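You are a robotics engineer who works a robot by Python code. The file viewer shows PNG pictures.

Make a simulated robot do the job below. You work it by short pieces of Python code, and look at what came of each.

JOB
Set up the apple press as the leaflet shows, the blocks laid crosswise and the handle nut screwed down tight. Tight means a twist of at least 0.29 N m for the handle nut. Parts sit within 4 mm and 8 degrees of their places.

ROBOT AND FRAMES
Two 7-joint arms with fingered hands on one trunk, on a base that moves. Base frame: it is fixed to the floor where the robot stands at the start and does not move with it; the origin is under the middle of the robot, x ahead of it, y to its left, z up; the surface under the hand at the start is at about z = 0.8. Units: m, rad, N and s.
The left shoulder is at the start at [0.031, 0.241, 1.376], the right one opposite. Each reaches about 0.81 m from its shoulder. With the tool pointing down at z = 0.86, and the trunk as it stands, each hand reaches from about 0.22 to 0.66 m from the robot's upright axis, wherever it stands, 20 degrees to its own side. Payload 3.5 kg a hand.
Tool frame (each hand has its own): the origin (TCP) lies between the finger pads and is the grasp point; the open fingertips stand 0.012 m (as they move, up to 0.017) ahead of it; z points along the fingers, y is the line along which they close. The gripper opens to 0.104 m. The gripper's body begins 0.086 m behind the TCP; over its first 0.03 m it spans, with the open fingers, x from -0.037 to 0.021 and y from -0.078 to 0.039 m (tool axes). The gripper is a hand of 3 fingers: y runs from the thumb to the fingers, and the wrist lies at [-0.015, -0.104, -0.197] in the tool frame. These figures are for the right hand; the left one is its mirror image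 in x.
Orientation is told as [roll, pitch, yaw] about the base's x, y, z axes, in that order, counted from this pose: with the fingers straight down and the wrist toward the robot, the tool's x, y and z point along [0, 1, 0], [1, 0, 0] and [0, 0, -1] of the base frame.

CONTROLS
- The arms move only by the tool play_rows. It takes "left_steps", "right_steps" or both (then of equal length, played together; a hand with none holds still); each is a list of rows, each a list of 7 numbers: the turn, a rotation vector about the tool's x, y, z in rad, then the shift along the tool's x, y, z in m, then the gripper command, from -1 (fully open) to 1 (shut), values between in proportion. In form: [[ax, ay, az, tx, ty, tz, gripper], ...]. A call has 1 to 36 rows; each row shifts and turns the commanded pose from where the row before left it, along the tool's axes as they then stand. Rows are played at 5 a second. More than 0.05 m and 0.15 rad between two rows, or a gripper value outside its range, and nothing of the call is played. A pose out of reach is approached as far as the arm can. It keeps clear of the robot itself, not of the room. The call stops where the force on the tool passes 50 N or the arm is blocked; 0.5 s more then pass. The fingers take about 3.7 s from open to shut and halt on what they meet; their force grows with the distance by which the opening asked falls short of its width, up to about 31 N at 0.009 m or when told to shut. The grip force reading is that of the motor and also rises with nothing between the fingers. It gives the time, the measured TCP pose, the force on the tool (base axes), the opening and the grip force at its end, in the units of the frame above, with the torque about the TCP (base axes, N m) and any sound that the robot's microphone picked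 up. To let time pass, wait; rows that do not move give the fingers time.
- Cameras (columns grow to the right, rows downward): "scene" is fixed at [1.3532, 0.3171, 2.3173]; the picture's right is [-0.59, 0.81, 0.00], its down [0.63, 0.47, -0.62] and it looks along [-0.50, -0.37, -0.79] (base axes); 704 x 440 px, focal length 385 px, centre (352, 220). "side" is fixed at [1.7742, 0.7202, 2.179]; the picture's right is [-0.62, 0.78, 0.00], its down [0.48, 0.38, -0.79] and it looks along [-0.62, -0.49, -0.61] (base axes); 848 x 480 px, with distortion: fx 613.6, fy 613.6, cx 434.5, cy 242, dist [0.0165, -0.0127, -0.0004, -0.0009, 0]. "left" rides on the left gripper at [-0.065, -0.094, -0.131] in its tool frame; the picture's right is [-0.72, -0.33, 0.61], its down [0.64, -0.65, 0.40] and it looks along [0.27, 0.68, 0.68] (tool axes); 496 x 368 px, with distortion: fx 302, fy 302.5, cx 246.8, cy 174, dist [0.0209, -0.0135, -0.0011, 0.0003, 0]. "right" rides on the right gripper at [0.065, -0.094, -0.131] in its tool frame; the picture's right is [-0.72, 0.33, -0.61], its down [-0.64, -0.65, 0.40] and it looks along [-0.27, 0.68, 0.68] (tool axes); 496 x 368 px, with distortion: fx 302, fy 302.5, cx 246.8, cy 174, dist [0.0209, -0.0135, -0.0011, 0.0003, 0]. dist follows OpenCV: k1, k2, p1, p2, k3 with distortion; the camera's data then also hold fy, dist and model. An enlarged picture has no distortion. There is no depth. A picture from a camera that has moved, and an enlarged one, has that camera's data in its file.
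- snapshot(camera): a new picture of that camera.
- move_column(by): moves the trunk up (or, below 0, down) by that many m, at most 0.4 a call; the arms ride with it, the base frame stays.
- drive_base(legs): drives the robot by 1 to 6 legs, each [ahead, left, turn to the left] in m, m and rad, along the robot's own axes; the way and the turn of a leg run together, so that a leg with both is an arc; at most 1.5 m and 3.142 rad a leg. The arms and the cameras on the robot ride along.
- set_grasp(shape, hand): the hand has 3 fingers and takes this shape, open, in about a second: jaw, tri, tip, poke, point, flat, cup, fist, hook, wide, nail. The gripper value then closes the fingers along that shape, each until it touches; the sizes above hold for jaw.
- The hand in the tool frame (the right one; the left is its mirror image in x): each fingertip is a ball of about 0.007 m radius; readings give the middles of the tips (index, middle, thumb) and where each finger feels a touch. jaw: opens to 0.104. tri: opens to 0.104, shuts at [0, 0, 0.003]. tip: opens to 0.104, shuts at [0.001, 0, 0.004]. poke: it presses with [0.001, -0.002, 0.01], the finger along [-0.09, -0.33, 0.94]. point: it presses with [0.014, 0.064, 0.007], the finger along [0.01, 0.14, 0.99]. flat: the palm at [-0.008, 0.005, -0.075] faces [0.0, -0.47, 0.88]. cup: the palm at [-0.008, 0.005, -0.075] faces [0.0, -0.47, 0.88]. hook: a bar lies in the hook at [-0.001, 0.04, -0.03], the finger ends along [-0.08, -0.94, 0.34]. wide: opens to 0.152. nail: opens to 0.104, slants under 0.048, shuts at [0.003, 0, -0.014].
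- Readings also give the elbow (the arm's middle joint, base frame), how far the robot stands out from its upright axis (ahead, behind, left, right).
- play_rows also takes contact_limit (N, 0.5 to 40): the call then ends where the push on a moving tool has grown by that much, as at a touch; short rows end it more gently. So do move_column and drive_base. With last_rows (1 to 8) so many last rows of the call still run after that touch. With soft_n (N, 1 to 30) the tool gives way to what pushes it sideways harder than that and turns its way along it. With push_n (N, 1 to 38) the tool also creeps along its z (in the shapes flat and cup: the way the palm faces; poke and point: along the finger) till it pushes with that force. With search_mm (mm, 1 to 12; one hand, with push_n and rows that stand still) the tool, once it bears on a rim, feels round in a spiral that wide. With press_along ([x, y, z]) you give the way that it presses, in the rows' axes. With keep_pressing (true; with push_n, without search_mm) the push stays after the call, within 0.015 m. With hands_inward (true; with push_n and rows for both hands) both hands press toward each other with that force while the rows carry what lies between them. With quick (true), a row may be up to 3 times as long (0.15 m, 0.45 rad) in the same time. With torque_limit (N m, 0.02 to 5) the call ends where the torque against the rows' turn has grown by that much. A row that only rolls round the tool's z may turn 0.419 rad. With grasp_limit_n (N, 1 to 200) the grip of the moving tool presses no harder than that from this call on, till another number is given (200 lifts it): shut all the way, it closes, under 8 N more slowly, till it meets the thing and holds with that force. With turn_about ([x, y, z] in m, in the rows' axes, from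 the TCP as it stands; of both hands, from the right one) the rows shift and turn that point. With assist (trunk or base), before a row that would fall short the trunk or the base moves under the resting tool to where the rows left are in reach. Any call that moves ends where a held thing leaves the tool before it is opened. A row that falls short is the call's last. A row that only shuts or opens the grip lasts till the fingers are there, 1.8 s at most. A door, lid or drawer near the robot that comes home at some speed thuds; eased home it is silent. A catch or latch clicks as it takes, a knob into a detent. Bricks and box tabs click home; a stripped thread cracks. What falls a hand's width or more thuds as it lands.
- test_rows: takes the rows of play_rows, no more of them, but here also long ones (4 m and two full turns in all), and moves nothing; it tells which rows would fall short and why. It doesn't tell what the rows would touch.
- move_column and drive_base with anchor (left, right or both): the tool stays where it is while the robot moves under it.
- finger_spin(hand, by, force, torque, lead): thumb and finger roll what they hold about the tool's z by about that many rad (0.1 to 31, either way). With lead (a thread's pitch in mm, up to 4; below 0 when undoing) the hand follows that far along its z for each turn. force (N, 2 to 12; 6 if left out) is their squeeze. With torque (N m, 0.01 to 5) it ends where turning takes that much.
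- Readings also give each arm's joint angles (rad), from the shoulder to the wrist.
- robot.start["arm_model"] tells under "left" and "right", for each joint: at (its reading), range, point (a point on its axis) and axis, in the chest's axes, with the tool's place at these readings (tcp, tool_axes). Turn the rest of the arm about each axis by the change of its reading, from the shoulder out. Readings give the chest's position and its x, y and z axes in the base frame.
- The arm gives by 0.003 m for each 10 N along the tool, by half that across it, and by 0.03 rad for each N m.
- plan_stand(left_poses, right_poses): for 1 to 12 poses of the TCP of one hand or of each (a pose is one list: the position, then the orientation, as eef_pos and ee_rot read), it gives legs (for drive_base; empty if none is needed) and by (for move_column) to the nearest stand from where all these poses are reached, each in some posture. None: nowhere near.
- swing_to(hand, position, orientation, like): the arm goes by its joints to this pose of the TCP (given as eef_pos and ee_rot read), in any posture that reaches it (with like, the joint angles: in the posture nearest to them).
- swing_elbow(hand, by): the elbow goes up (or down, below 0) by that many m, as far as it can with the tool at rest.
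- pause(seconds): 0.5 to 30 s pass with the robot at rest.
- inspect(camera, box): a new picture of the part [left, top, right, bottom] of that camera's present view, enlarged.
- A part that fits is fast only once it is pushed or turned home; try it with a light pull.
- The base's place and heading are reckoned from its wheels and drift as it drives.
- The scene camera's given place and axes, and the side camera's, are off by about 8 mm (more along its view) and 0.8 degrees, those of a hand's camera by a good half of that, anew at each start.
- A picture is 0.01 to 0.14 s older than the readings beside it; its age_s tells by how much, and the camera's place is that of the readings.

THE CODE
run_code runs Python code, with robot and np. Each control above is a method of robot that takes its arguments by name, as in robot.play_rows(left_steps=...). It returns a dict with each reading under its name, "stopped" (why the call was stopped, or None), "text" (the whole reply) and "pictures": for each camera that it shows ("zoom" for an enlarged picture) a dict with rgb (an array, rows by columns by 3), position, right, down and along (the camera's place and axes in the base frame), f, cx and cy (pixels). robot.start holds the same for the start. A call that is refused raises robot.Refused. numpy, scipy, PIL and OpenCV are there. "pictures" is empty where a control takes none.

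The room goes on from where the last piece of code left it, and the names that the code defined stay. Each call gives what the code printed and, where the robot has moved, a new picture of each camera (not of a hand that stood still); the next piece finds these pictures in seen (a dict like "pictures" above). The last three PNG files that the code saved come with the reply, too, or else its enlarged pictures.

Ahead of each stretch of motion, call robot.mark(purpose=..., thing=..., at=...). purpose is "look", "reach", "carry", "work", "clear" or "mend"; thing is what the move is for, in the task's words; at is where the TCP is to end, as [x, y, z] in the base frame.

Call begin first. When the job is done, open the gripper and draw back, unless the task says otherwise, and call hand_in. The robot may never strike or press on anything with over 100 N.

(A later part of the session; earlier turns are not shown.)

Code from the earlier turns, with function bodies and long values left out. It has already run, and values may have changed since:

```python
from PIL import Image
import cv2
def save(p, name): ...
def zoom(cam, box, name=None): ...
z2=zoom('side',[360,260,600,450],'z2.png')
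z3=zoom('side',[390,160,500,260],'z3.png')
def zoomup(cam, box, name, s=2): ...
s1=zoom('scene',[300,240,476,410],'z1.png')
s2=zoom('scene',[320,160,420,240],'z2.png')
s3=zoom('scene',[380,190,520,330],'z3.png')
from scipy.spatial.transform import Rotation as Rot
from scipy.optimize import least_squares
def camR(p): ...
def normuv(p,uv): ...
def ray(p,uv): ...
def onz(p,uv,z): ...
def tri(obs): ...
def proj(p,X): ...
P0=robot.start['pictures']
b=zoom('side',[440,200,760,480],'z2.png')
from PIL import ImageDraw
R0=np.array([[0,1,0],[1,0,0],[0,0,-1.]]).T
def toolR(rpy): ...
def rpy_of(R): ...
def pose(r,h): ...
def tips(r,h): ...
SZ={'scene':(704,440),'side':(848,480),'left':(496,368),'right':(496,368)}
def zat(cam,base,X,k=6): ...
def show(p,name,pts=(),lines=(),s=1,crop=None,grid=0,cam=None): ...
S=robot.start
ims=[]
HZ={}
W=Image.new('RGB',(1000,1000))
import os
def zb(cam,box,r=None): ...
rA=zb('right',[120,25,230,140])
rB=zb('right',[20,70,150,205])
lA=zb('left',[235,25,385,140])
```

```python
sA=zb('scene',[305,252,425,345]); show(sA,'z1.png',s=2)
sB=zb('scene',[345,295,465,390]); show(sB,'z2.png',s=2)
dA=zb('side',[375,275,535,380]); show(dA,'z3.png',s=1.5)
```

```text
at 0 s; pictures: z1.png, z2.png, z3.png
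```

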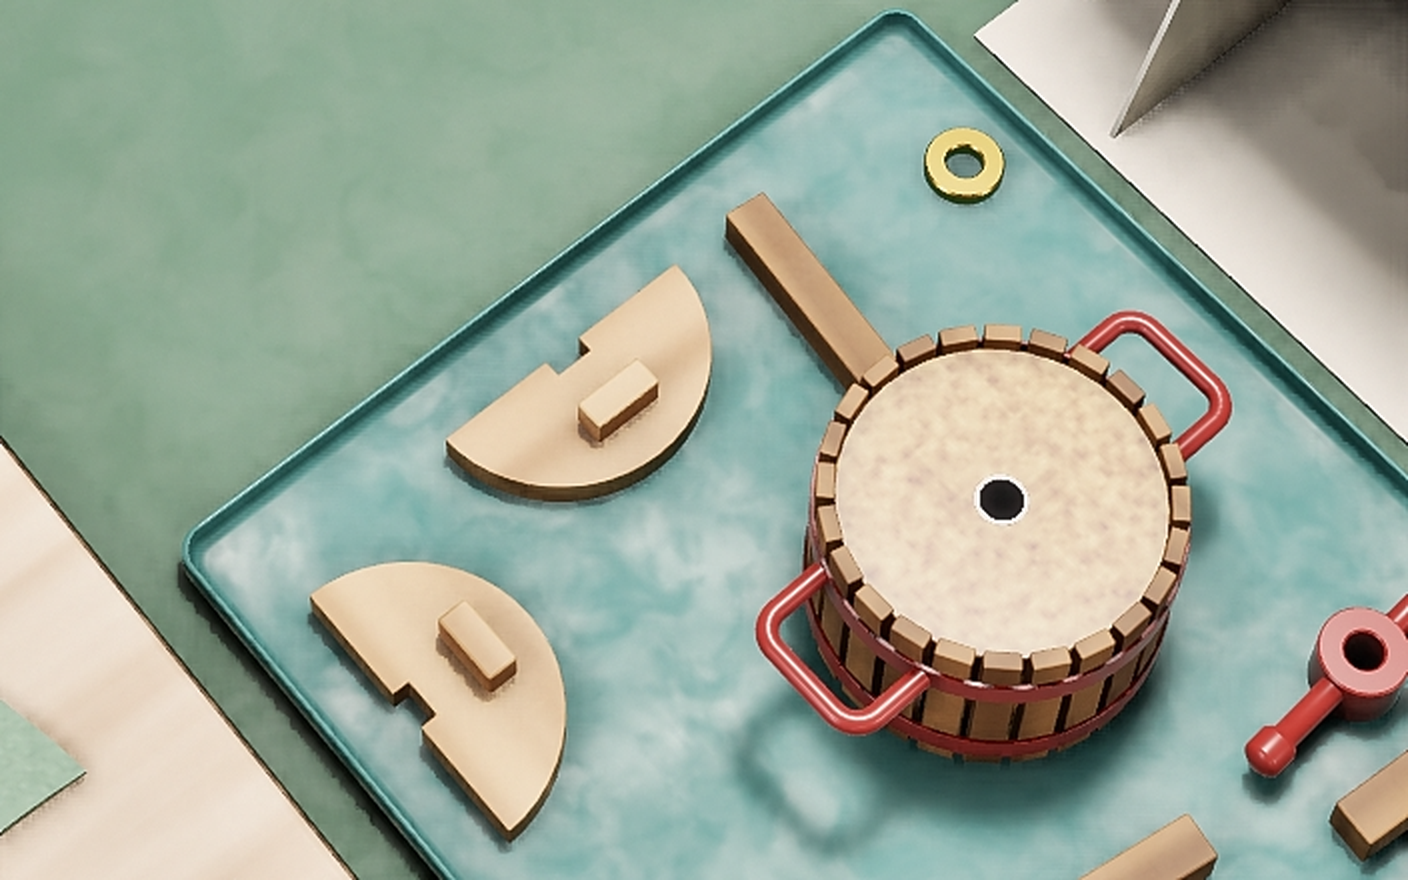

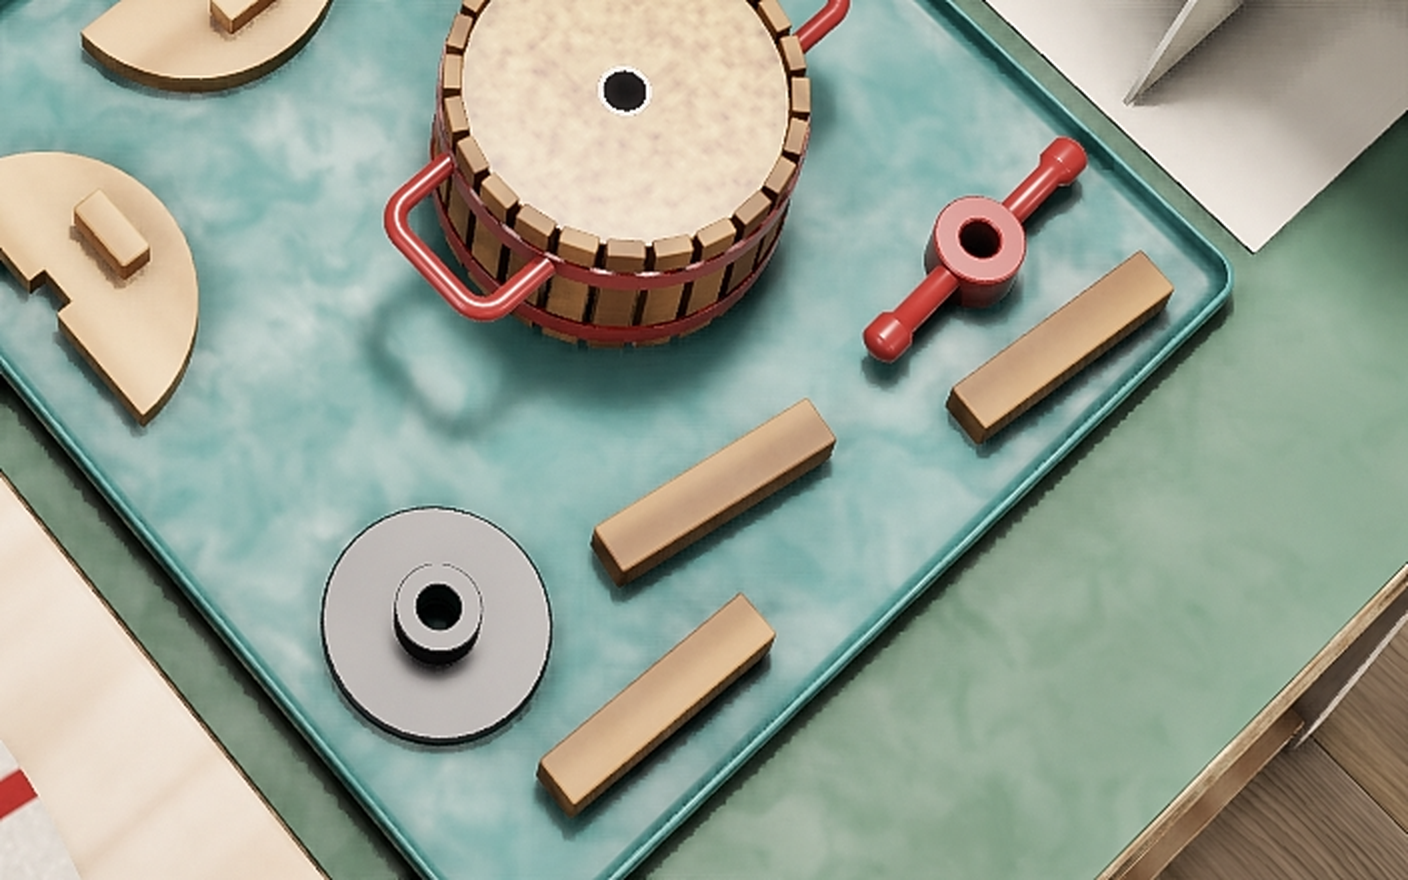

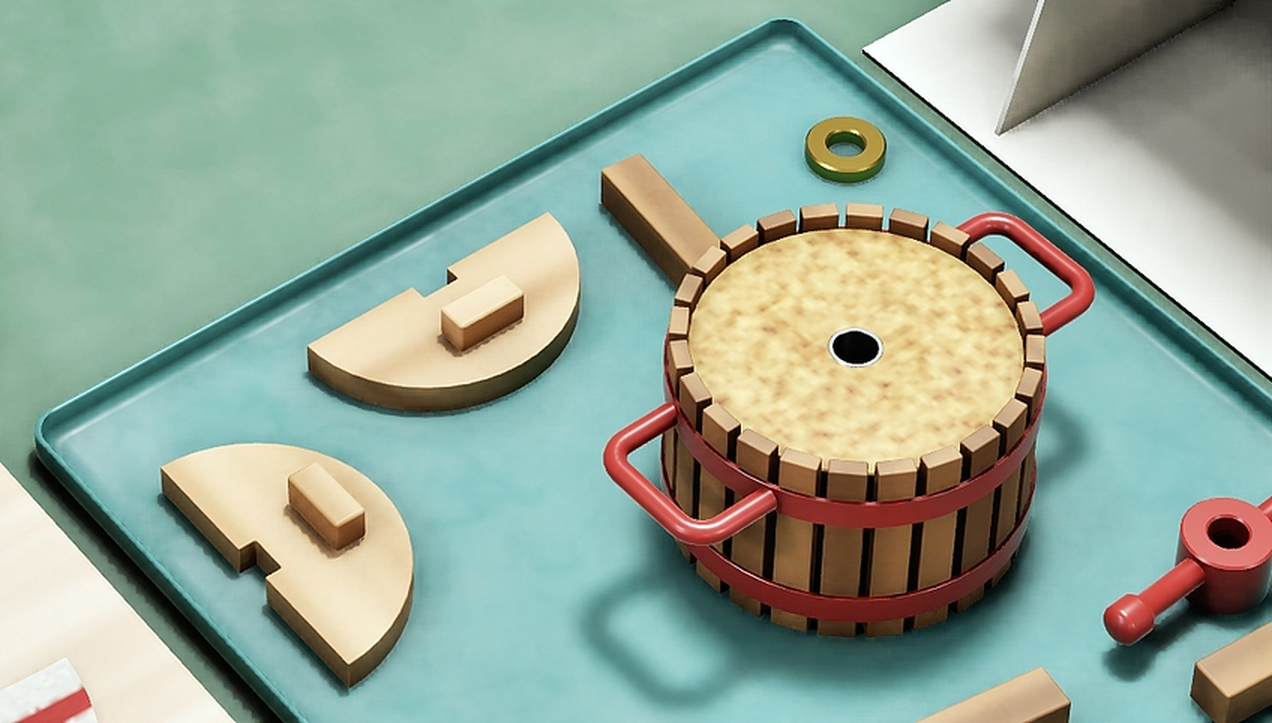

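```python
dB=zb('side',[430,330,590,430]); show(dB,'z1.png',s=1.5)
lB=zb('left',[315,0,455,70]); show(lB,'z2.png',s=2)
rC=zb('right',[0,0,150,90]); show(rC,'z3.png',s=2)
```

```text
at 0 s; pictures: z1.png, z2.png, z3.png
```

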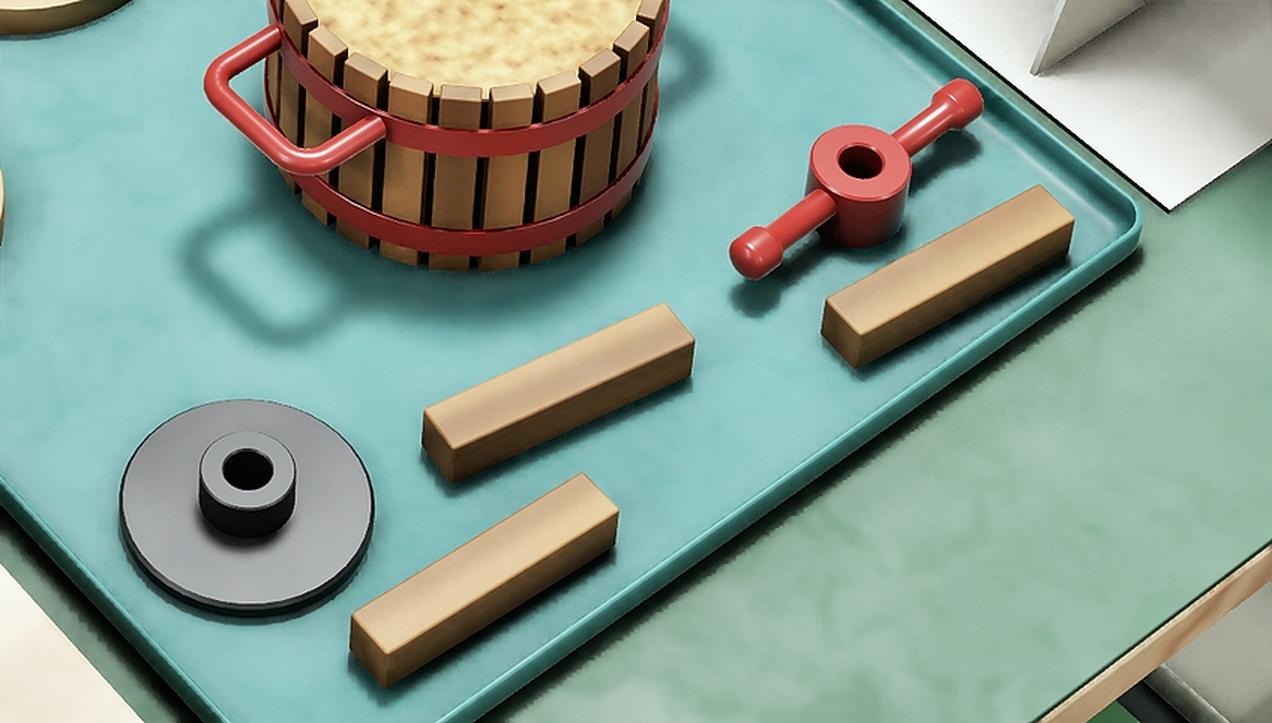

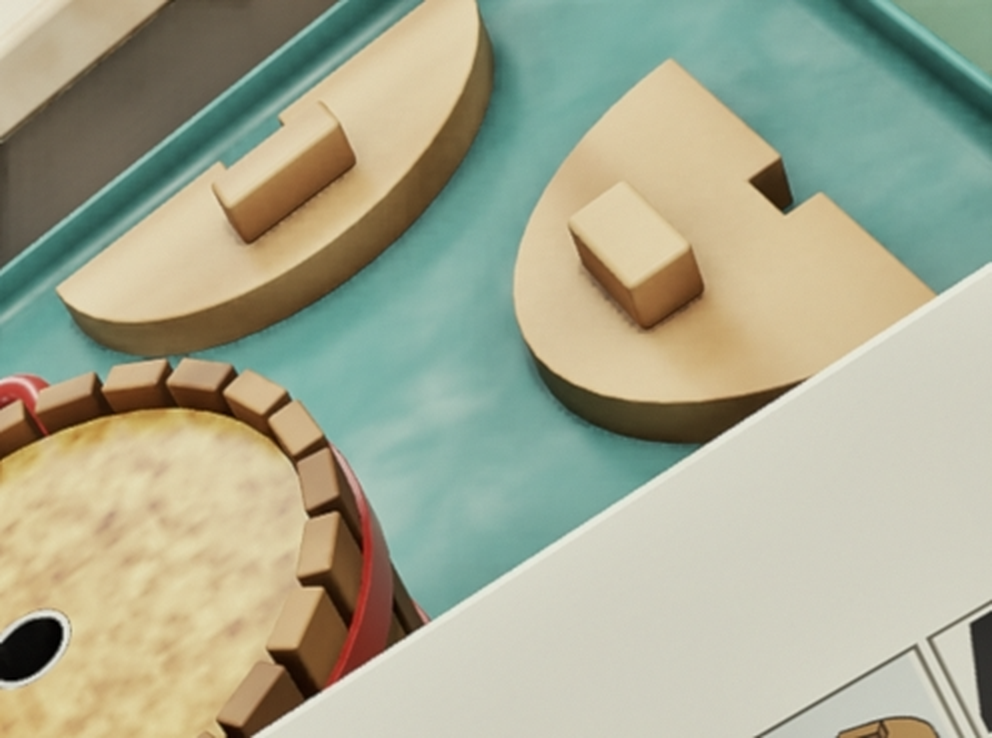

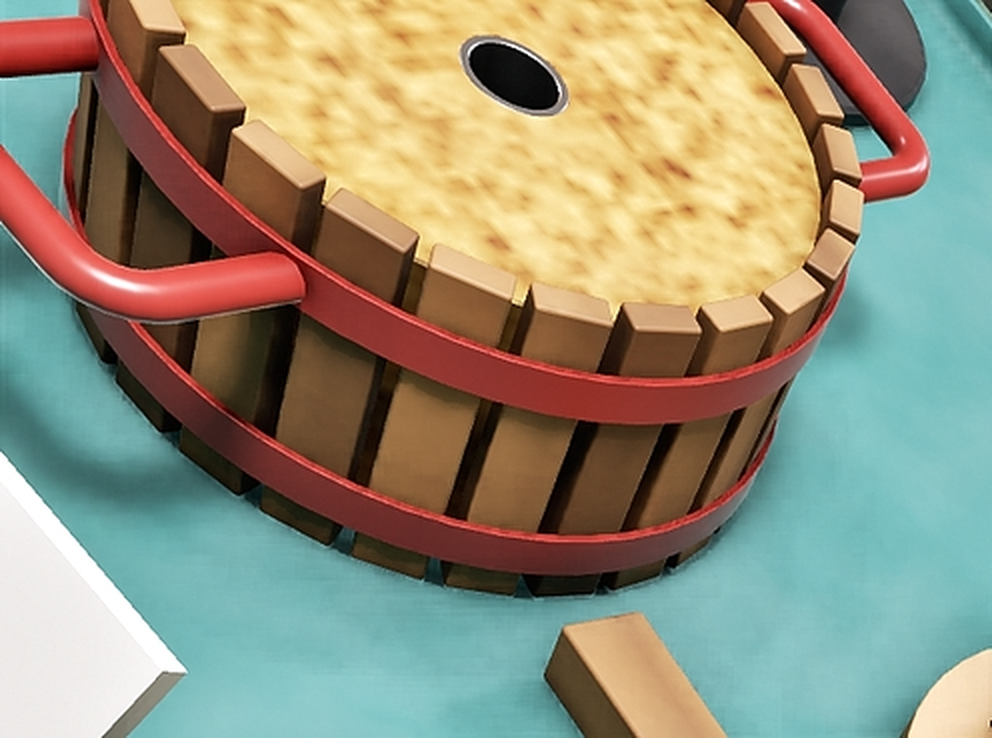

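```python
OBS=[]
def ob(name,p,uv,s=1,w=1): OBS.append((name,p,np.array(uv,float)/s,w))
def obs(p,s,**k):
    for n,uv in k.items(): ob(n,p,uv,s)
obs(rA,2,h1a=(307,667),h1b=(611,511),h1n=(451,593),h1m=(494,571),h2a=(736,387),h2b=(494,77))
obs(rB,2,h1a=(829,320),wa=(315,403),b1a=(699,379),b1b=(760,358),lf=(231,685))
obs(rC,2,bk=(515,75))
obs(sA,2,h1a=(676,264),h1b=(446,440),h1n=(579,335),h1m=(547,363),h2a=(310,596),h2b=(511,833),wa=(964,161),b1a=(763,192),b1b=(726,214),bk=(1001,499),lf=(974,36))
obs(dA,1.5,h1a=(550,212),h1b=(307,346),h1n=(447,268),h1m=(414,287),h2a=(161,467),h2b=(349,661),wa=(845,144),b1a=(639,153),b1b=(601,171),bk=(856,347),lf=(863,49))
obs(lB,2,h1b=(670,58),h1n=(821,192),h1m=(781,157),h2b=(56,290))
obs(lA,2,bk=(552,320),pl=(259,287),b3fl=(77,421),b3fr=(118,393),b3nr=(154,586),b3nl=(110,614),b2fl=(222,467),b2fr=(270,442),b2nr=(291,680),b2nl=(237,705))
obs(sB,2,bk=(625,91),pl=(439,607),b3fr=(538,764),b3fl=(574,805),b3nl=(775,634),b3nr=(742,593),b2fr=(593,530),b2fl=(622,572),b2nl=(836,439),b2nr=(807,398),b4fr=(949,391),b4fl=(981,431),b4nl=(1174,289),b4nr=(1142,250),nut=(980,238),k1=(886,337),k2=(1064,161),lg=(1255,251))
obs(dB,1.5,pl=(247,469),b3fr=(351,612),b3fl=(387,654),b3nl=(619,511),b3nr=(584,472),b2fr=(424,410),b2fl=(453,450),b2nl=(695,341),b2nr=(665,302),b4fr=(825,298),b4fl=(859,336),b4nl=(1075,219),b4nr=(1040,183),nut=(860,161),k1=(756,253),k2=(958,104),lg=(1169,210))
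KN=[]  # known points
def kn(X,p,uv,w=0.4): KN.append((np.array(X),p,np.array(uv,float),w))
tl,tr=tips(S,'left'),tips(S,'right')
kn(tl[0],HZ['scene','left'],(314.8,209.4));kn(tl[1],HZ['scene','left'],(337.2,224.6))
kn(tr[0],HZ['scene','right'],(330.4,219.6));kn(tr[1],HZ['scene','right'],(308.4,210.4))
kn(tl[0],HZ['side','left'],(378.8,220));kn(tl[1],HZ['side','left'],(409.6,237.2))
kn(tr[0],HZ['side','right'],(403.8,223.6));kn(tr[1],HZ['side','right'],(375.8,215.2))
CAMS=['scene','side','left','right']
COR={c:np.zeros(6) for c in CAMS}
def fix(p,cor=None):
    c=(cor or COR)[p['cam']]; R=camR(p); U,_,Vt=np.linalg.svd(R); R=U@Vt
    q=dict(p); q['position']=np.array(p['position'])+R@c[3:]; R2=R@Rot.from_rotvec(c[:3]).as_matrix()
    q['right'],q['down'],q['along']=R2.T; return q
LEVEL=[['h1a','h1b','h1n','h1m','h2a','h2b'],['b1a','b1b']+[b+c for b in('b2','b3','b4') for c in('fl','fr','nl','nr')],['k1','k2'],['lf','lg']]
def ba():
    names=sorted({o[0] for o in OBS}); ix={n:i for i,n in enumerate(names)}
    X0=np.array([tri([(o[1],o[2]) for o in OBS if o[0]==n])[0] for n in names])
    def res(x):
        cor={c:x[6*i:6*i+6] for i,c in enumerate(CAMS)}; X=x[24:].reshape(-1,3); r=[]; F={}
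        def fx(p):
            if id(p) not in F: F[id(p)]=fix(p,cor)
            return F[id(p)]
        for n,p,uv,w in OBS: r+=list((proj(fx(p),X[ix[n]])[0]-uv)*w/0.6)
        for Y,p,uv,w in KN: r+=list((proj(fx(p),Y)[0]-uv)*w/0.6)
        for c in CAMS:
            k=1 if c in('scene','side') else 0.55
            r+=list(cor[c][:3]/(0.012*k))+list(cor[c][3:]/(0.008*k))
        for L in LEVEL:
            z=np.array([X[ix[n],2] for n in L]); r+=list((z-z.mean())/0.0003)
        return np.array(r)
    s=least_squares(res,np.r_[np.zeros(24),X0.ravel()])
    for i,c in enumerate(CAMS): COR[c]=s.x[6*i:6*i+6]
    sd=np.sqrt(np.diag(np.linalg.inv(s.jac.T@s.jac)))
    print('rms',np.sqrt(np.mean(s.fun**2)),np.abs(s.fun).max())
    for i,c in enumerate(CAMS): print(c,COR[c],sd[6*i:6*i+6])
    return {n:s.x[24+3*i:27+3*i] for i,n in enumerate(names)},sd[24:].reshape(-1,3)
PT,sd=ba()
for (n,v),e in zip(PT.items(),sd): print(n,v,e)
```

```text
rms 0.6418144425549831 1.995028363978501
scene [-0.0111 -0.0007  0.004   0.0008  0.0101 -0.0031] [0.0027 0.0025 0.0017 0.0042 0.0043 0.0021]
side [-0.0105 -0.0028  0.0015 -0.0015  0.0069 -0.0083] [0.0017 0.0022 0.0014 0.0042 0.0033 0.0026]
left [ 0.0054 -0.0065  0.0028  0.0011 -0.0008 -0.004 ] [0.0021 0.0021 0.0021 0.002  0.0017 0.0011]
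right [-0.0002 -0.0073 -0.0039  0.002  -0.0019 -0.0042] [0.0025 0.0028 0.0024 0.0018 0.0024 0.001 ]
b1a [ 0.6268 -0.1122  0.8248] [0.0013 0.001  0.0017]
b1b [ 0.6471 -0.1196  0.8247] [0.0013 0.001  0.0017]
b2fl [0.8759 0.1732 0.8248] [0.0012 0.0009 0.0017]
b2fr [0.8676 0.1542 0.8247] [0.0012 0.0009 0.0017]
b2nl [0.7756 0.2168 0.8248] [0.0013 0.0008 0.0017]
b2nr [0.7669 0.1976 0.8248] [0.0013 0.0008 0.0017]
b3fl [0.9649 0.2066 0.8248] [0.0013 0.001  0.0017]
b3fr [0.959  0.1865 0.8249] [0.0013 0.001  0.0017]
b3nl [0.8603 0.2373 0.8245] [0.0013 0.0009 0.0017]
b3nr [0.8538 0.2177 0.8247] [0.0013 0.0009 0.0017]
b4fl [0.7352 0.265  0.8248] [0.0014 0.0008 0.0017]
b4fr [0.7275 0.2453 0.8248] [0.0013 0.0008 0.0017]
b4nl [0.6313 0.3019 0.8247] [0.0015 0.0008 0.0017]
b4nr [0.6235 0.2821 0.8248] [0.0015 0.0008 0.0017]
bk [0.7249 0.0724 0.8956] [0.0012 0.0008 0.0016]
h1a [ 0.6794 -0.1251  0.8198] [0.0013 0.001  0.0017]
h1b [ 0.8122 -0.1573  0.8197] [0.0012 0.0012 0.0018]
h1m [ 0.755  -0.1434  0.8198] [0.0012 0.0011 0.0017]
h1n [ 0.7361 -0.1391  0.8198] [0.0012 0.0011 0.0017]
h2a [ 0.9059 -0.16    0.8198] [0.0012 0.0013 0.0018]
h2b [ 0.9377 -0.0274  0.82  ] [0.0012 0.0011 0.0018]
k1 [0.7231 0.2117 0.8235] [0.0015 0.0008 0.002 ]
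k2 [0.6059 0.2351 0.8235] [0.0016 0.0008 0.002 ]
lf [ 0.4829 -0.0859  0.8021] [0.0015 0.001  0.0018]
lg [0.5839 0.3222 0.802 ] [0.0015 0.0008 0.0018]
nut [0.6642 0.2229 0.8326] [0.0017 0.0008 0.0022]
pl [0.9339 0.1207 0.8299] [0.0012 0.001  0.0018]
wa [ 0.5514 -0.0484  0.8124] [0.0014 0.0009 0.0017]
at 0 s; pictures: none, as the robot has not moved
```

```python
def circ(c,r,n=60):
    t=np.linspace(0,2*np.pi,n); return np.array(c)+np.stack([r*np.cos(t),r*np.sin(t),0*t],1)
def T(*o): return tri([(fix(p),np.array(uv)/s) for p,uv,s in o])
def Z(p,uv,s,z): return onz(fix(p),np.array(uv)/s,z)
def zof(p,uv,s,xy):
    o,d=ray(fix(p),np.array(uv)/s); t=np.dot(np.array(xy[:2])-o[:2],d[:2])/np.dot(d[:2],d[:2]); return (o+t*d)[2]
print('floor of tray',zof(dB,(386,688),1.5,PT['b3fl']),zof(rB,(684,409),2,PT['b1a']),zof(rA,(290,692),2,PT['h1a']))
print('cleat1',T((rA,(386,488),2),(sA,(637,359),2),(dA,(505,274),1.5),(lB,(692,246),2)),T((rA,(355,445),2),(sA,(658,379),2),(dA,(524,293),1.5),(lB,(630,289),2)),T((rA,(438,411),2),(sA,(600,428),2),(dA,(461,329),1.5),(lB,(568,221),2)),T((rA,(468,450),2),(sA,(579,406),2),(dA,(441,309),1.5),(lB,(624,179),2)))
print('handle roots',T((rC,(298,278),2),(sA,(1072,362),2)),T((rC,(855,181),2),(sA,(822,574),2),(dA,(672,414),1.5)),T((sA,(921,681),2),(dA,(768,500),1.5)))
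for p in (s1,s2,s3): p['cam']='scene'
for p in (z2,z3): p['cam']='side'
for k in P0: P0[k]['cam']=k
print('spindle top',T((s2,(289,83),1),(z3,(411,63),1)),'bot',T((s2,(286,245),1),(z3,(409,300),1)))
print('leaflet tr',T((s3,(216,82),1),(rB,(188,117),2)))
c=PT['bk']; 
def handles(c,a,z,R=0.115,w=0.03):
    e=np.array([np.cos(a),np.sin(a),0]);n=np.array([-e[1],e[0],0]);o=np.array([c[0],c[1],z])
    return [[o+s*0.072*e+w*n,o+s*R*e+w*n,o+s*R*e-w*n,o+s*0.072*e-w*n] for s in(1,-1)]
L=[circ([c[0],c[1],0.902],0.078),circ([c[0],c[1],0.805],0.078),circ(c,0.009)]+handles(c,np.radians(-9),0.882)
show(sA,'z1.png',lines=L,s=2,cam=fix(sA),crop=(350,130,650,400));show(rC,'z2.png',lines=L,s=2,cam=fix(rC));show(dA,'z3.png',lines=L,s=2,cam=fix(dA),crop=(380,120,760,440))
```

```text
floor of tray 0.804396852834395 0.8065025345460382 0.8054950432708303
cleat1 (array([ 0.7359, -0.1066,  0.8356]), [0.0001, 0.0004, 0.0004, 0.0002]) (array([ 0.7395, -0.0924,  0.836 ]), [0.0004, 0.001, 0.0004, 0.0006]) (array([ 0.7738, -0.1004,  0.8359]), [0.0003, 0.0004, 0.0004, 0.0002]) (array([ 0.7704, -0.1145,  0.8361]), [0.0001, 0.0005, 0.0002, 0.0004])
handle roots (array([0.6461, 0.0591, 0.8813]), [0.0012, 0.0012]) (array([0.7942, 0.0263, 0.8848]), [0.0041, 0.0023, 0.0023]) (array([0.8058, 0.0858, 0.8812]), [0.0001, 0.0001])
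spindle top (array([ 0.3643, -0.3722,  1.0602]), [0.0, 0.0]) bot (array([ 0.3612, -0.375 ,  0.8478]), [0.0001, 0.0001])
leaflet tr (array([ 0.4419, -0.0748,  1.0643]), [0.0015, 0.0015])
at 0 s; pictures: z1.png, z2.png, z3.png
```

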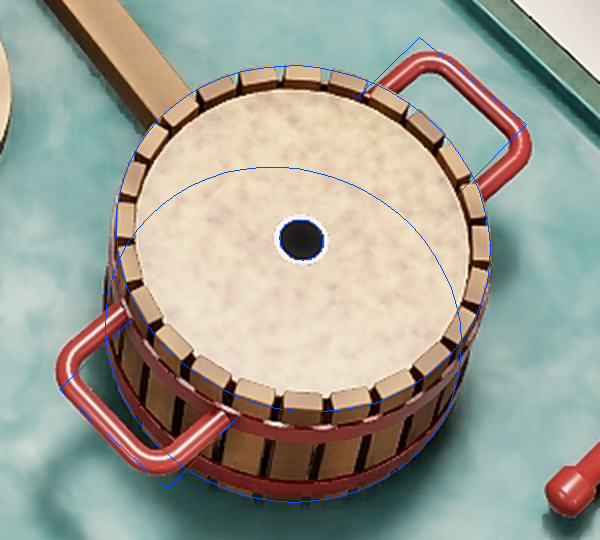

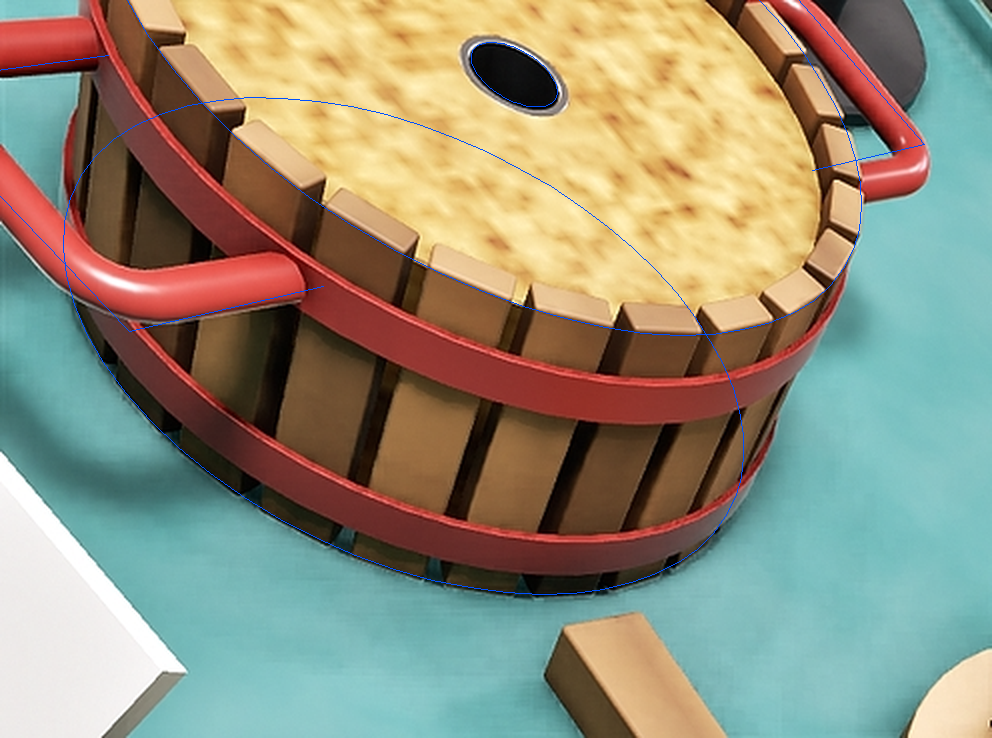

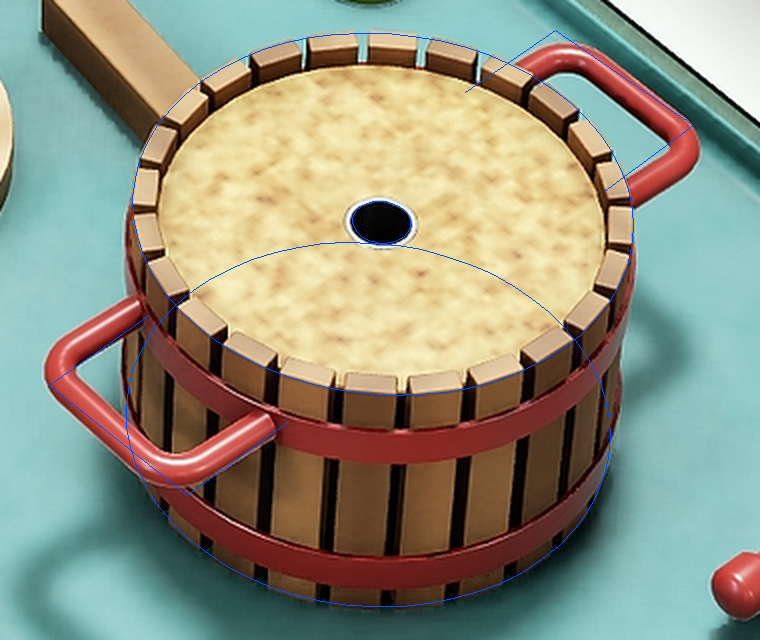

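```python
L=handles(c,np.radians(-12),0.882,R=0.114)
im1=show(sA,'z1.png',lines=L,s=2,cam=fix(sA),crop=(350,130,650,400))
sp=np.array([0.3625,-0.374,0.849])
L=[circ([*sp[:2],0.868],0.108),circ([*sp[:2],0.868],0.102),circ(sp,0.008),[sp,[*sp[:2],1.06]]]
show(s2,'z2.png',lines=L,s=2.5,cam=fix(s2),crop=(140,60,440,380)); show(z3,'z3.png',lines=L,s=2,cam=fix(z3),crop=(240,40,600,430))
print('table corners',Z(s2,(309,102),1,0.8),Z(s3,(577,393),1,0.8),Z(P0['scene'],(251,247),1,0.8),Z(P0['scene'],(402,435),1,0.8))
print('spout',T((s2,(396,184),1),(z3,(543,245),1)))
print('feet',T((s2,(193,333),1),(z3,(298,397),1)),T((s2,(392,314),1),(z3,(535,384),1)))
print('ironing foot',Z(P0['side'],(697,345),1,0.0),Z(P0['side'],(742,311),1,0.0))
print('wall',Z(P0['side'],(690,262),1,0.0),Z(P0['side'],(847,372),1,0.0))
print('board tip',Z(P0['scene'],(664,185),1,0.85),Z(P0['scene'],(600,178),1,0.85),Z(P0['side'],(800,207),1,0.85),Z(P0['side'],(700,170),1,0.85))
print('other table',T((P0['scene'],(378,409),1),(P0['side'],(455,445),1)))
print('leaflet tl',Z(s3,(473,302),1,1.064),'base fl',Z(s3,(488,332),1,0.802))
```

```text
table corners [ 0.1669 -0.4857  0.8   ] [0.4144 0.5006 0.8   ] [ 0.8357 -0.654   0.8   ] [1.0836 0.3304 0.8   ]
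spout (array([ 0.2464, -0.3334,  0.853 ]), [0.0002, 0.0002])
feet (array([ 0.4625, -0.403 ,  0.8034]), [0.0013, 0.0013]) (array([ 0.3422, -0.2701,  0.8064]), [0.0003, 0.0003])
ironing foot [-0.5224  0.4634  0.    ] [-0.8848  0.5577  0.    ]
wall [-1.0975  0.2161  0.    ] [-0.7795  1.0477  0.    ]
board tip [-0.6666  0.8209  0.85  ] [-0.5253  0.5422  0.85  ] [-0.5401  0.6195  0.85  ] [-0.5703  0.2336  0.85  ]
other table (array([1.0757, 0.2218, 0.8612]), [0.0004, 0.0004])
leaflet tl [0.5428 0.3319 1.064 ] base fl [0.4019 0.3692 0.802 ]
at 0 s; pictures: z1.png, z2.png, z3.png
```

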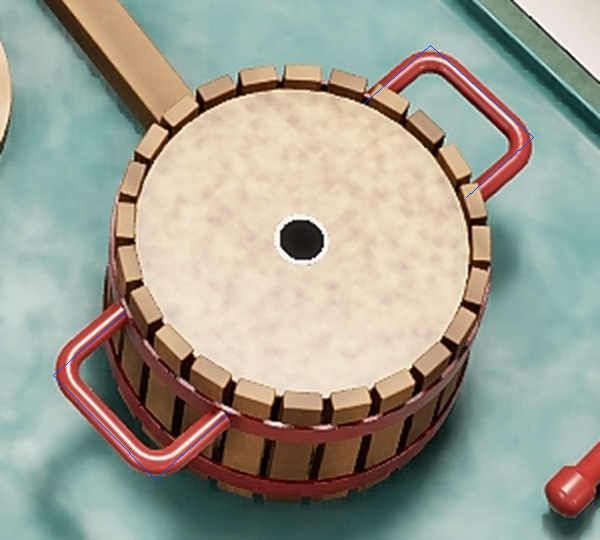

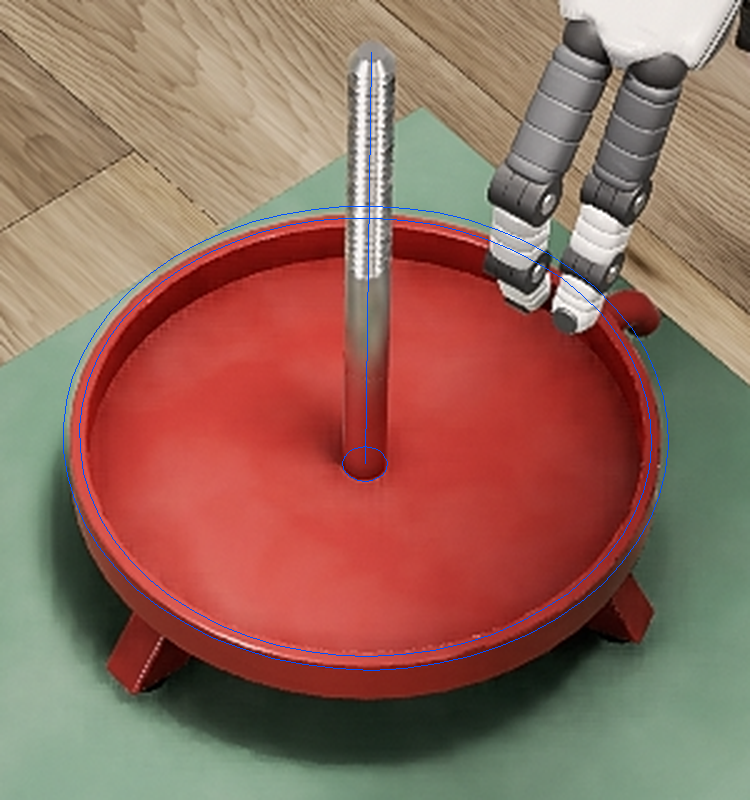

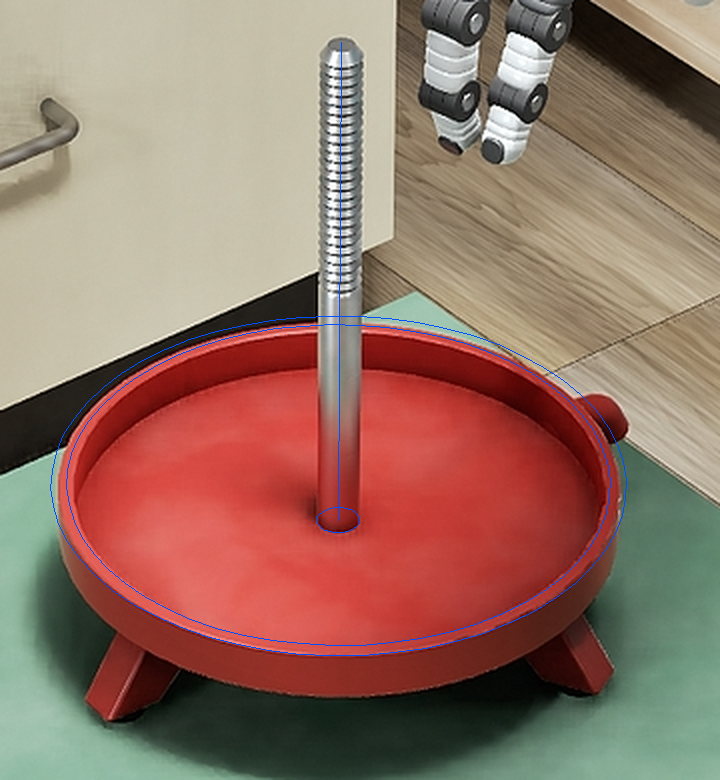

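```python
AM=robot.start['arm_model']
def rv(a,t):
    a=np.asarray(a,float);a=a/np.linalg.norm(a);K=np.array([[0,-a[2],a[1]],[a[2],0,-a[0]],[-a[1],a[0],0]])
    return np.eye(3)+np.sin(t)*K+(1-np.cos(t))*K@K
def Rz(t): return rv([0,0,1],t)
def fk(h,q,chest):
    m=AM[h];R=np.eye(3);t=np.zeros(3);pts=[];ax=[]
    for i in range(7):
        p=np.array(m['point'][i]);Ri=rv(m['axis'][i],q[i]-m['at'][i])
        pts.append(R@p+t);ax.append(R@np.array(m['axis'][i]))
        t=t+R@(p-Ri@p);R=R@Ri
    cp,cR=chest
    return cp+cR@(R@np.array(m['tcp'])+t), cR@R@np.array(m['tool_axes']).T, cp+np.array(pts)@cR.T, np.array(ax)@cR.T
def chest_of(r): return np.array(r['chest position']),np.array(r['chest axes']).T
p,R,pts,ax=fk('left',S['left_joint angles'],chest_of(S)); print(p,rpy_of(R),pts)
TA=np.radians(-14.1); RT=Rz(TA)
def B(u,v,z=0): return RT@np.array([u,v,z])
def UV(p): return np.array(p)@RT
def chest_at(u,v,hd,z):
    R=Rz(np.radians(hd)+TA); return B(u,v,z)+R@np.array([0.0095,0,0]), R@rv([0,1,0],0.0315)
def ik(h,p,R,chest,q0,elb=None,it=80):
    q=np.array(q0,float);rg=np.array(AM[h]['range'])
    for k in range(it):
        pp,RR,pts,ax=fk(h,q,chest)
        e=np.r_[p-pp,0.3*Rot.from_matrix(R@RR.T).as_rotvec()]
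        J=np.vstack([np.cross(ax,pp-pts).T,0.3*ax.T])
        Ji=J.T@np.linalg.inv(J@J.T+1e-4*np.eye(6)); dq=Ji@e
        if elb is not None and k<it-15:
            Je=np.cross(ax,pts[3]-pts).T; Je[:,3:]=0
            dq=dq+(np.eye(7)-Ji@J)@(Je.T@(elb-pts[3]))*4
        elif np.linalg.norm(e)<1e-5: break
        m=np.abs(dq).max(); q=np.clip(q+dq*min(1,0.3/max(m,1e-9)),rg[:,0]+0.02,rg[:,1]-0.02)
    pp,RR,pts,ax=fk(h,q,chest)
    return q,np.linalg.norm(np.r_[p-pp,0.3*Rot.from_matrix(R@RR.T).as_rotvec()]),pts
# leaflet as a point cloud (table frame)
LF=np.array([B(0.30+(0.447-0.30)*s,v,0.802+0.262*s) for s in np.linspace(0,1,20) for v in np.linspace(0.035,0.454,43)]+[B(0.48-0.055*s,v,0.80+0.22*s) for s in np.linspace(0,1,15) for v in (0.12,0.37)])
def segd(a,b,P):
    d=b-a;t=np.clip((P-a)@d/(d@d+1e-12),0,1);return np.linalg.norm(P-a-t[:,None]*d,axis=1).min()
def clear(h,q,chest,P=None):
    P=LF if P is None else P
    p,R,pts,ax=fk(h,q,chest); sg=1 if h=='right' else -1
    cam=p+R@np.array([0.065*sg,-0.094,-0.131]); palm=p+R@np.array([-0.008*sg,-0.01,-0.085])
    return np.array([segd(pts[1],pts[3],P)-0.055,segd(pts[3],pts[5],P)-0.05,segd(pts[5],palm,P)-0.045,segd(cam,cam,P)-0.035,segd(palm,p,P)-0.04])
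def TR(yaw,ty=0,tx=0): return Rz(np.radians(yaw))@R0@rv([0,1,0],np.radians(ty))@rv([1,0,0],np.radians(tx))
cen=lambda b:np.mean([PT[b+c] for c in('fl','fr','nl','nr')],0)
SP=np.array([0.3625,-0.374,0]); ef=np.array([np.cos(-0.314),np.sin(-0.314),0]); es=np.array([-ef[1],ef[0],0]); ez=np.array([0,0,1.])
G={'h1':([0.755,-0.1035,0.828],TR(-13.6,-12)),'h2':([0.884,-0.085,0.828],TR(-103.5,20)),'h2x':([0.884,-0.085,0.828],TR(-13.5,0,-25)),
'b2':([*cen('b2')[:2],0.812],TR(-23.5,15)),'b3':([*cen('b3')[:2],0.812],TR(-16.5,15)),'b3m':([*cen('b3')[:2],0.812],TR(-16.5,-15)),'b4e':([*cen('b4')[:2],0.812],TR(-199.5)),'b4s':([*cen('b4')[:2],0.82],TR(-109.5)),
'b1':([0.656,-0.064,0.812],TR(-110,-15)),'pl':([*PT['pl'][:2],0.825],TR(-10)),'wa':([*PT['wa'][:2],0.81],TR(-140)),'nut':([*PT['nut'][:2],0.825],TR(-101)),
'P_h':(SP+0.0385*ef+0.96*ez,TR(-108,-12)),'P_b':(SP-0.031*es+0.96*ez,TR(-18,15)),'P_top':(SP+1.09*ez,TR(-100))}
def evalstand(st,names=None,h='left'):
    ch=chest_at(*st); print('stand',st,'shoulder',UV(fk(h,AM[h]['at'],ch)[2][1]))
    for n,(p,R) in G.items():
        if names and n not in names: continue
        p=np.array(p);sh=fk(h,AM[h]['at'],ch)[2][1];w=p+R@np.array([0.015,-0.104,-0.197]);d=w-sh
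        out=np.cross(ez,d);out/=np.linalg.norm(out)
        s=f'{n:6s} d={np.linalg.norm(d):.3f}'
        for up in(0.0,0.6):
            q,e,pts=ik(h,p,R,ch,[0.5,0.9,-0.5,1.2,0,-0.8,0.3],elb=(sh+w)/2+0.5*out+up*ez)
            s+=f' | e={e:.3f} q={np.round(q,1)} cl={clear(h,q,ch).min():.3f}'
        print(s)
evalstand((0.08,0.11,-60,1.27))
```

```text
[0.3858 0.1987 1.1266] [0.0007 0.0004 0.0017] [[0.0309 0.1742 1.3757]
 [0.0309 0.2412 1.3757]
 [0.0558 0.2638 1.2917]
 [0.1408 0.3099 1.1018]
 [0.2034 0.2787 1.1642]
 [0.2814 0.2135 1.3238]
 [0.3145 0.2135 1.2799]]
stand (0.08, 0.11, -60, 1.27) shoulder [0.303  0.2047 1.2694]
h1     d=0.436 | e=0.000 q=[-0.3  1.1 -0.1  1.7  0.4 -0.9  1.6] cl=0.046 | e=0.000 q=[ 0.7  1.5 -1.4  1.7  0.3 -0.7  2.2] cl=0.122
h2     d=0.579 | e=0.000 q=[ 0.5  1.1 -0.6  0.4  2.2 -0.8 -1.9] cl=0.066 | e=0.000 q=[ 0.7  1.1 -1.3  0.4  2.8 -0.8 -2.1] cl=0.079
h2x    d=0.505 | e=0.000 q=[-0.   1.  -0.3  1.2 -0.2 -0.8  1.8] cl=0.031 | e=0.000 q=[ 0.8  1.3 -1.7  1.2 -0.  -0.9  2.4] cl=0.100
b2     d=0.457 | e=0.000 q=[-0.9  0.7  0.7  1.5  0.5 -0.7  0.6] cl=-0.010 | e=0.005 q=[-1.1  0.9  0.6  1.5  0.4 -0.6  1. ] cl=0.037
b3     d=0.533 | e=0.000 q=[-0.7  0.9  0.6  1.   0.7 -0.6  0.4] cl=0.018 | e=0.000 q=[-1.   1.3  0.2  1.   0.7 -0.3  1.2] cl=0.104
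b3m    d=0.584 | e=0.000 q=[-0.3  1.1 -0.   0.2 -0.4  0.7  2.2] cl=0.041 | e=0.000 q=[-0.3  1.1 -0.5  0.2  0.   0.7  2.1] cl=0.042
b4e    d=0.511 | e=0.000 q=[ 0.2  1.6 -1.7  1.2 -0.5  1.  -0.2] cl=0.088 | e=0.000 q=[ 0.2  1.6 -1.6  1.2 -0.5  1.  -0.2] cl=0.088
b4s    d=0.520 | e=0.000 q=[ 2.1  2.5 -2.2  1.1 -1.2  1.4  1.1] cl=-0.001 | e=0.005 q=[ 1.8  2.3 -2.5  1.1 -0.6  1.1  0.9] cl=0.050
b1     d=0.504 | e=0.000 q=[-0.2  1.1 -0.1  1.3  2.  -1.  -1.2] cl=0.042 | e=0.000 q=[ 0.6  1.4 -1.4  1.3  2.8 -0.7 -1.6] cl=0.112
pl     d=0.550 | e=0.000 q=[-0.5  1.1  0.3  0.9  1.  -0.5  0.5] cl=0.047 | e=0.000 q=[-0.4  1.4 -0.5  0.9  1.5 -0.2  0.8] cl=0.108
wa     d=0.413 | e=0.000 q=[-0.5  1.   0.1  1.8  1.7 -0.9 -1.4] cl=0.028 | e=0.000 q=[ 0.2  1.5 -1.   1.8  2.3 -0.5 -1.7] cl=0.035
nut    d=0.476 | e=0.084 q=[ 0.4  1.7 -2.2  1.4 -2.2 -1.   3. ] cl=0.083 | e=0.084 q=[ 0.4  1.7 -2.2  1.4 -2.2 -1.   3. ] cl=0.083
P_h    d=0.467 | e=0.000 q=[ 1.3  0.7 -1.6  1.5  1.5 -0.7  0.2] cl=0.113 | e=0.000 q=[ 1.9  0.5 -2.5  1.5  2.6 -0.2 -0.4] cl=0.174
P_b    d=0.552 | e=0.000 q=[ 1.4 -0.  -1.7  0.8  0.9 -1.8  1.8] cl=0.119 | e=0.000 q=[ 1.7 -0.2 -2.4  0.8  1.7 -1.5  1.9] cl=0.177
P_top  d=0.403 | e=0.000 q=[ 1.6  0.7 -1.6  1.8  1.2 -1.1  0.7] cl=0.155 | e=0.000 q=[ 2.3  0.4 -2.5  1.8  1.6 -0.4  1. ] cl=0.196
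at 0 s; pictures: none, as the robot has not moved
```

```python
def leaf(v,s): return B(0.30+(0.444-0.30)*s,v,0.802+0.264*s)
print(proj(fix(P0['left']),np.array([leaf(0.245,0.27),leaf(0.14,0.87),leaf(0.14,0.57)])))
HM=np.array([[0,135],[130,100],[165,112],[245,170],[235,195],[200,195],[232,258],[300,315],[320,368],[270,352],[110,245],[80,340],[0,368]],np.float32)
def cam_at(h,u,v,hd,dz=0):
    R=Rz(np.radians(hd)+TA);p=dict(fix(P0[h]))
    p['position']=B(u,v,dz)+R@p['position']
    for k in('right','down','along'):p[k]=R@p[k]
    return p
def vis(h,uv):
    x=uv[0] if h=='left' else 494-uv[0]
    return 0<uv[0]<496 and 0<uv[1]<368 and cv2.pointPolygonTest(HM,(float(x),float(uv[1])),False)<0
X=np.array([leaf(0.14,0.03),leaf(0.14,0.27),leaf(0.09,0.15),leaf(0.19,0.15),leaf(0.09,0.42),leaf(0.09,0.72)])
for st in [(0,0.0,0),(0,0.05,-5),(0,0.1,-15),(-0.03,0.15,-15),(-0.03,0.2,-25),(0,0.3,14),(0,0.3,0),(-0.04,0.3,0),(0,0.4,0),(-0.04,0.4,-10),(-0.04,0.55,0),(0,0.6,-10),(0,0.3,-45),(0,0.5,-60)]:
    print(st,[(h,[int(vis(h,q)) for q in proj(cam_at(h,*st),X)],np.round(proj(cam_at(h,*st),leaf(0.14,0.15))[0])) for h in('left','right')])
# shelf and base
b['cam']='side'
print(zof(b,(474,403),1,B(0.32,0.57)))
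```

```text
[[419.0024 273.1681]
 [455.6479  79.2849]
 [497.9556 166.4329]]
(0, 0.0, 0) [('left', [0, 1, 0, 1, 1, 1], array([487., 329.])), ('right', [0, 0, 0, 0, 0, 0], array([-272.,  143.]))]
(0, 0.05, -5) [('left', [0, 0, 0, 1, 0, 1], array([517., 326.])), ('right', [0, 0, 0, 0, 0, 0], array([-277.,  165.]))]
(0, 0.1, -15) [('left', [0, 0, 0, 0, 0, 1], array([525., 342.])), ('right', [0, 0, 0, 0, 0, 0], array([-264.,  171.]))]
(-0.03, 0.15, -15) [('left', [0, 0, 0, 1, 0, 1], array([524., 278.])), ('right', [0, 0, 0, 0, 0, 0], array([-247.,  170.]))]
(-0.03, 0.2, -25) [('left', [0, 1, 0, 1, 1, 1], array([510., 284.])), ('right', [0, 0, 0, 0, 0, 0], array([-255.,  159.]))]
(0, 0.3, 14) [('left', [1, 0, 0, 0, 0, 0], array([233., 172.])), ('right', [0, 0, 0, 0, 0, 0], array([  5., 436.]))]
(0, 0.3, 0) [('left', [0, 0, 0, 0, 0, 0], array([772., 129.])), ('right', [0, 0, 0, 0, 1, 1], array([-22., 344.]))]
(-0.04, 0.3, 0) [('left', [0, 0, 0, 0, 0, 0], array([743., 101.])), ('right', [0, 1, 1, 0, 1, 1], array([ 12., 306.]))]
(0, 0.4, 0) [('left', [0, 0, 0, 0, 0, 0], array([579., 107.])), ('right', [0, 0, 0, 0, 0, 0], array([ 67., 391.]))]
(-0.04, 0.4, -10) [('left', [0, 0, 0, 0, 0, 0], array([726.,  56.])), ('right', [1, 1, 1, 1, 1, 1], array([ 67., 289.]))]
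(-0.04, 0.55, 0) [('left', [0, 0, 0, 0, 0, 0], array([-753.,  532.])), ('right', [0, 0, 0, 0, 0, 1], array([192., 409.]))]
(0, 0.6, -10) [('left', [1, 0, 0, 0, 0, 0], array([261., 165.])), ('right', [0, 1, 0, 1, 1, 1], array([197., 374.]))]
(0, 0.3, -45) [('left', [0, 1, 0, 1, 1, 1], array([495., 298.])), ('right', [0, 0, 0, 0, 0, 0], array([-270.,  147.]))]
(0, 0.5, -60) [('left', [1, 1, 1, 1, 1, 1], array([416., 197.])), ('right', [0, 0, 0, 0, 0, 0], array([-117.,   83.]))]
0.41890175130817875
at 0 s; pictures: none, as the robot has not moved
```

```python
def leg(a,b):
    # a,b: (x,y,heading) base frame
    d=Rz(-a[2])[:2,:2]@(np.array(b[:2])-np.array(a[:2])); t=b[2]-a[2]
    if abs(t)>1e-6:
        V=np.array([[np.sin(t),np.cos(t)-1],[1-np.cos(t),np.sin(t)]])/t; d=np.linalg.solve(V,d)
    return [float(d[0]),float(d[1]),float(t)]
def st(u,v,hd): p=B(u,v); return np.array([p[0],p[1],np.radians(hd)+TA])
def after(r,h,goal):
    a=r['robot x, y, heading']; p=np.array(r[h+'_eef_pos'])-[a[0],a[1],0]
    return [float(x) for x in Rz(goal[2]-a[2])@p+[goal[0],goal[1],0]]
g=st(-0.04,0.50,-20)
print(np.round(proj(cam_at('right',-0.04,0.5,-20),X)))
robot.mark(purpose='reach',thing='basket',at=after(S,'right',g))
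S=robot.drive_base(legs=[leg(S['robot x, y, heading'],g)])
print(g); print(S['text'])
```

```text
[[104. 273.]
 [127. 237.]
 [151. 264.]
 [ 76. 246.]
 [179. 225.]
 [215. 174.]]
[ 0.083   0.4947 -0.5952]
t: 3.3
left_eef_pos: [0.5128, 0.4342, 1.1262]
left_ee_rot: [0.001, 0.0, -0.606]
left_contact_force: [0.8, 0.3, 0.1]
left_ft_torque: [0.02, -0.04, 0.03]
left_grip_width: 0.1037
left_gripper_force: 0.1
left_shape: jaw
left_fingertips: [[-0.0054, 0.0582, 0.003], [0.0107, 0.0594, 0.0041], [0.0006, -0.0586, 0.0019]]
left_joint angles: [0.319, 0.253, -0.248, 2.428, 0.155, -2.011, 0.391]
left_elbow: [0.3733, 0.6644, 1.1041]
right_eef_pos: [0.2916, 0.0702, 1.1367]
right_ee_rot: [0.0, 0.0, -0.608]
right_contact_force: [-0.6, 0.5, -0.5]
right_ft_torque: [-0.03, 0.0, 0.01]
right_grip_width: 0.1035
right_gripper_force: 0.2
right_shape: jaw
right_fingertips: [[0.0063, 0.058, 0.0027], [-0.011, 0.0587, 0.0041], [-0.0002, -0.0592, 0.0018]]
right_joint angles: [0.372, 0.271, -0.129, 2.337, 0.236, -1.981, 0.305]
right_elbow: [0.0314, 0.1439, 1.1117]
trunk travel left (down, up): [-0.471, 0.283]
robot x, y, heading: [0.0861, 0.4946, -0.607]
stands out: [0.489, 0.24, 0.371, 0.376]
chest position: [0.0928, 0.4874, 1.377]
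chest axes: [[0.8207, -0.5705, -0.0314], [0.5708, 0.8211, -0.0004], [0.026, -0.0176, 0.9995]]
at 3 s; pictures: scene, right, left, side
```

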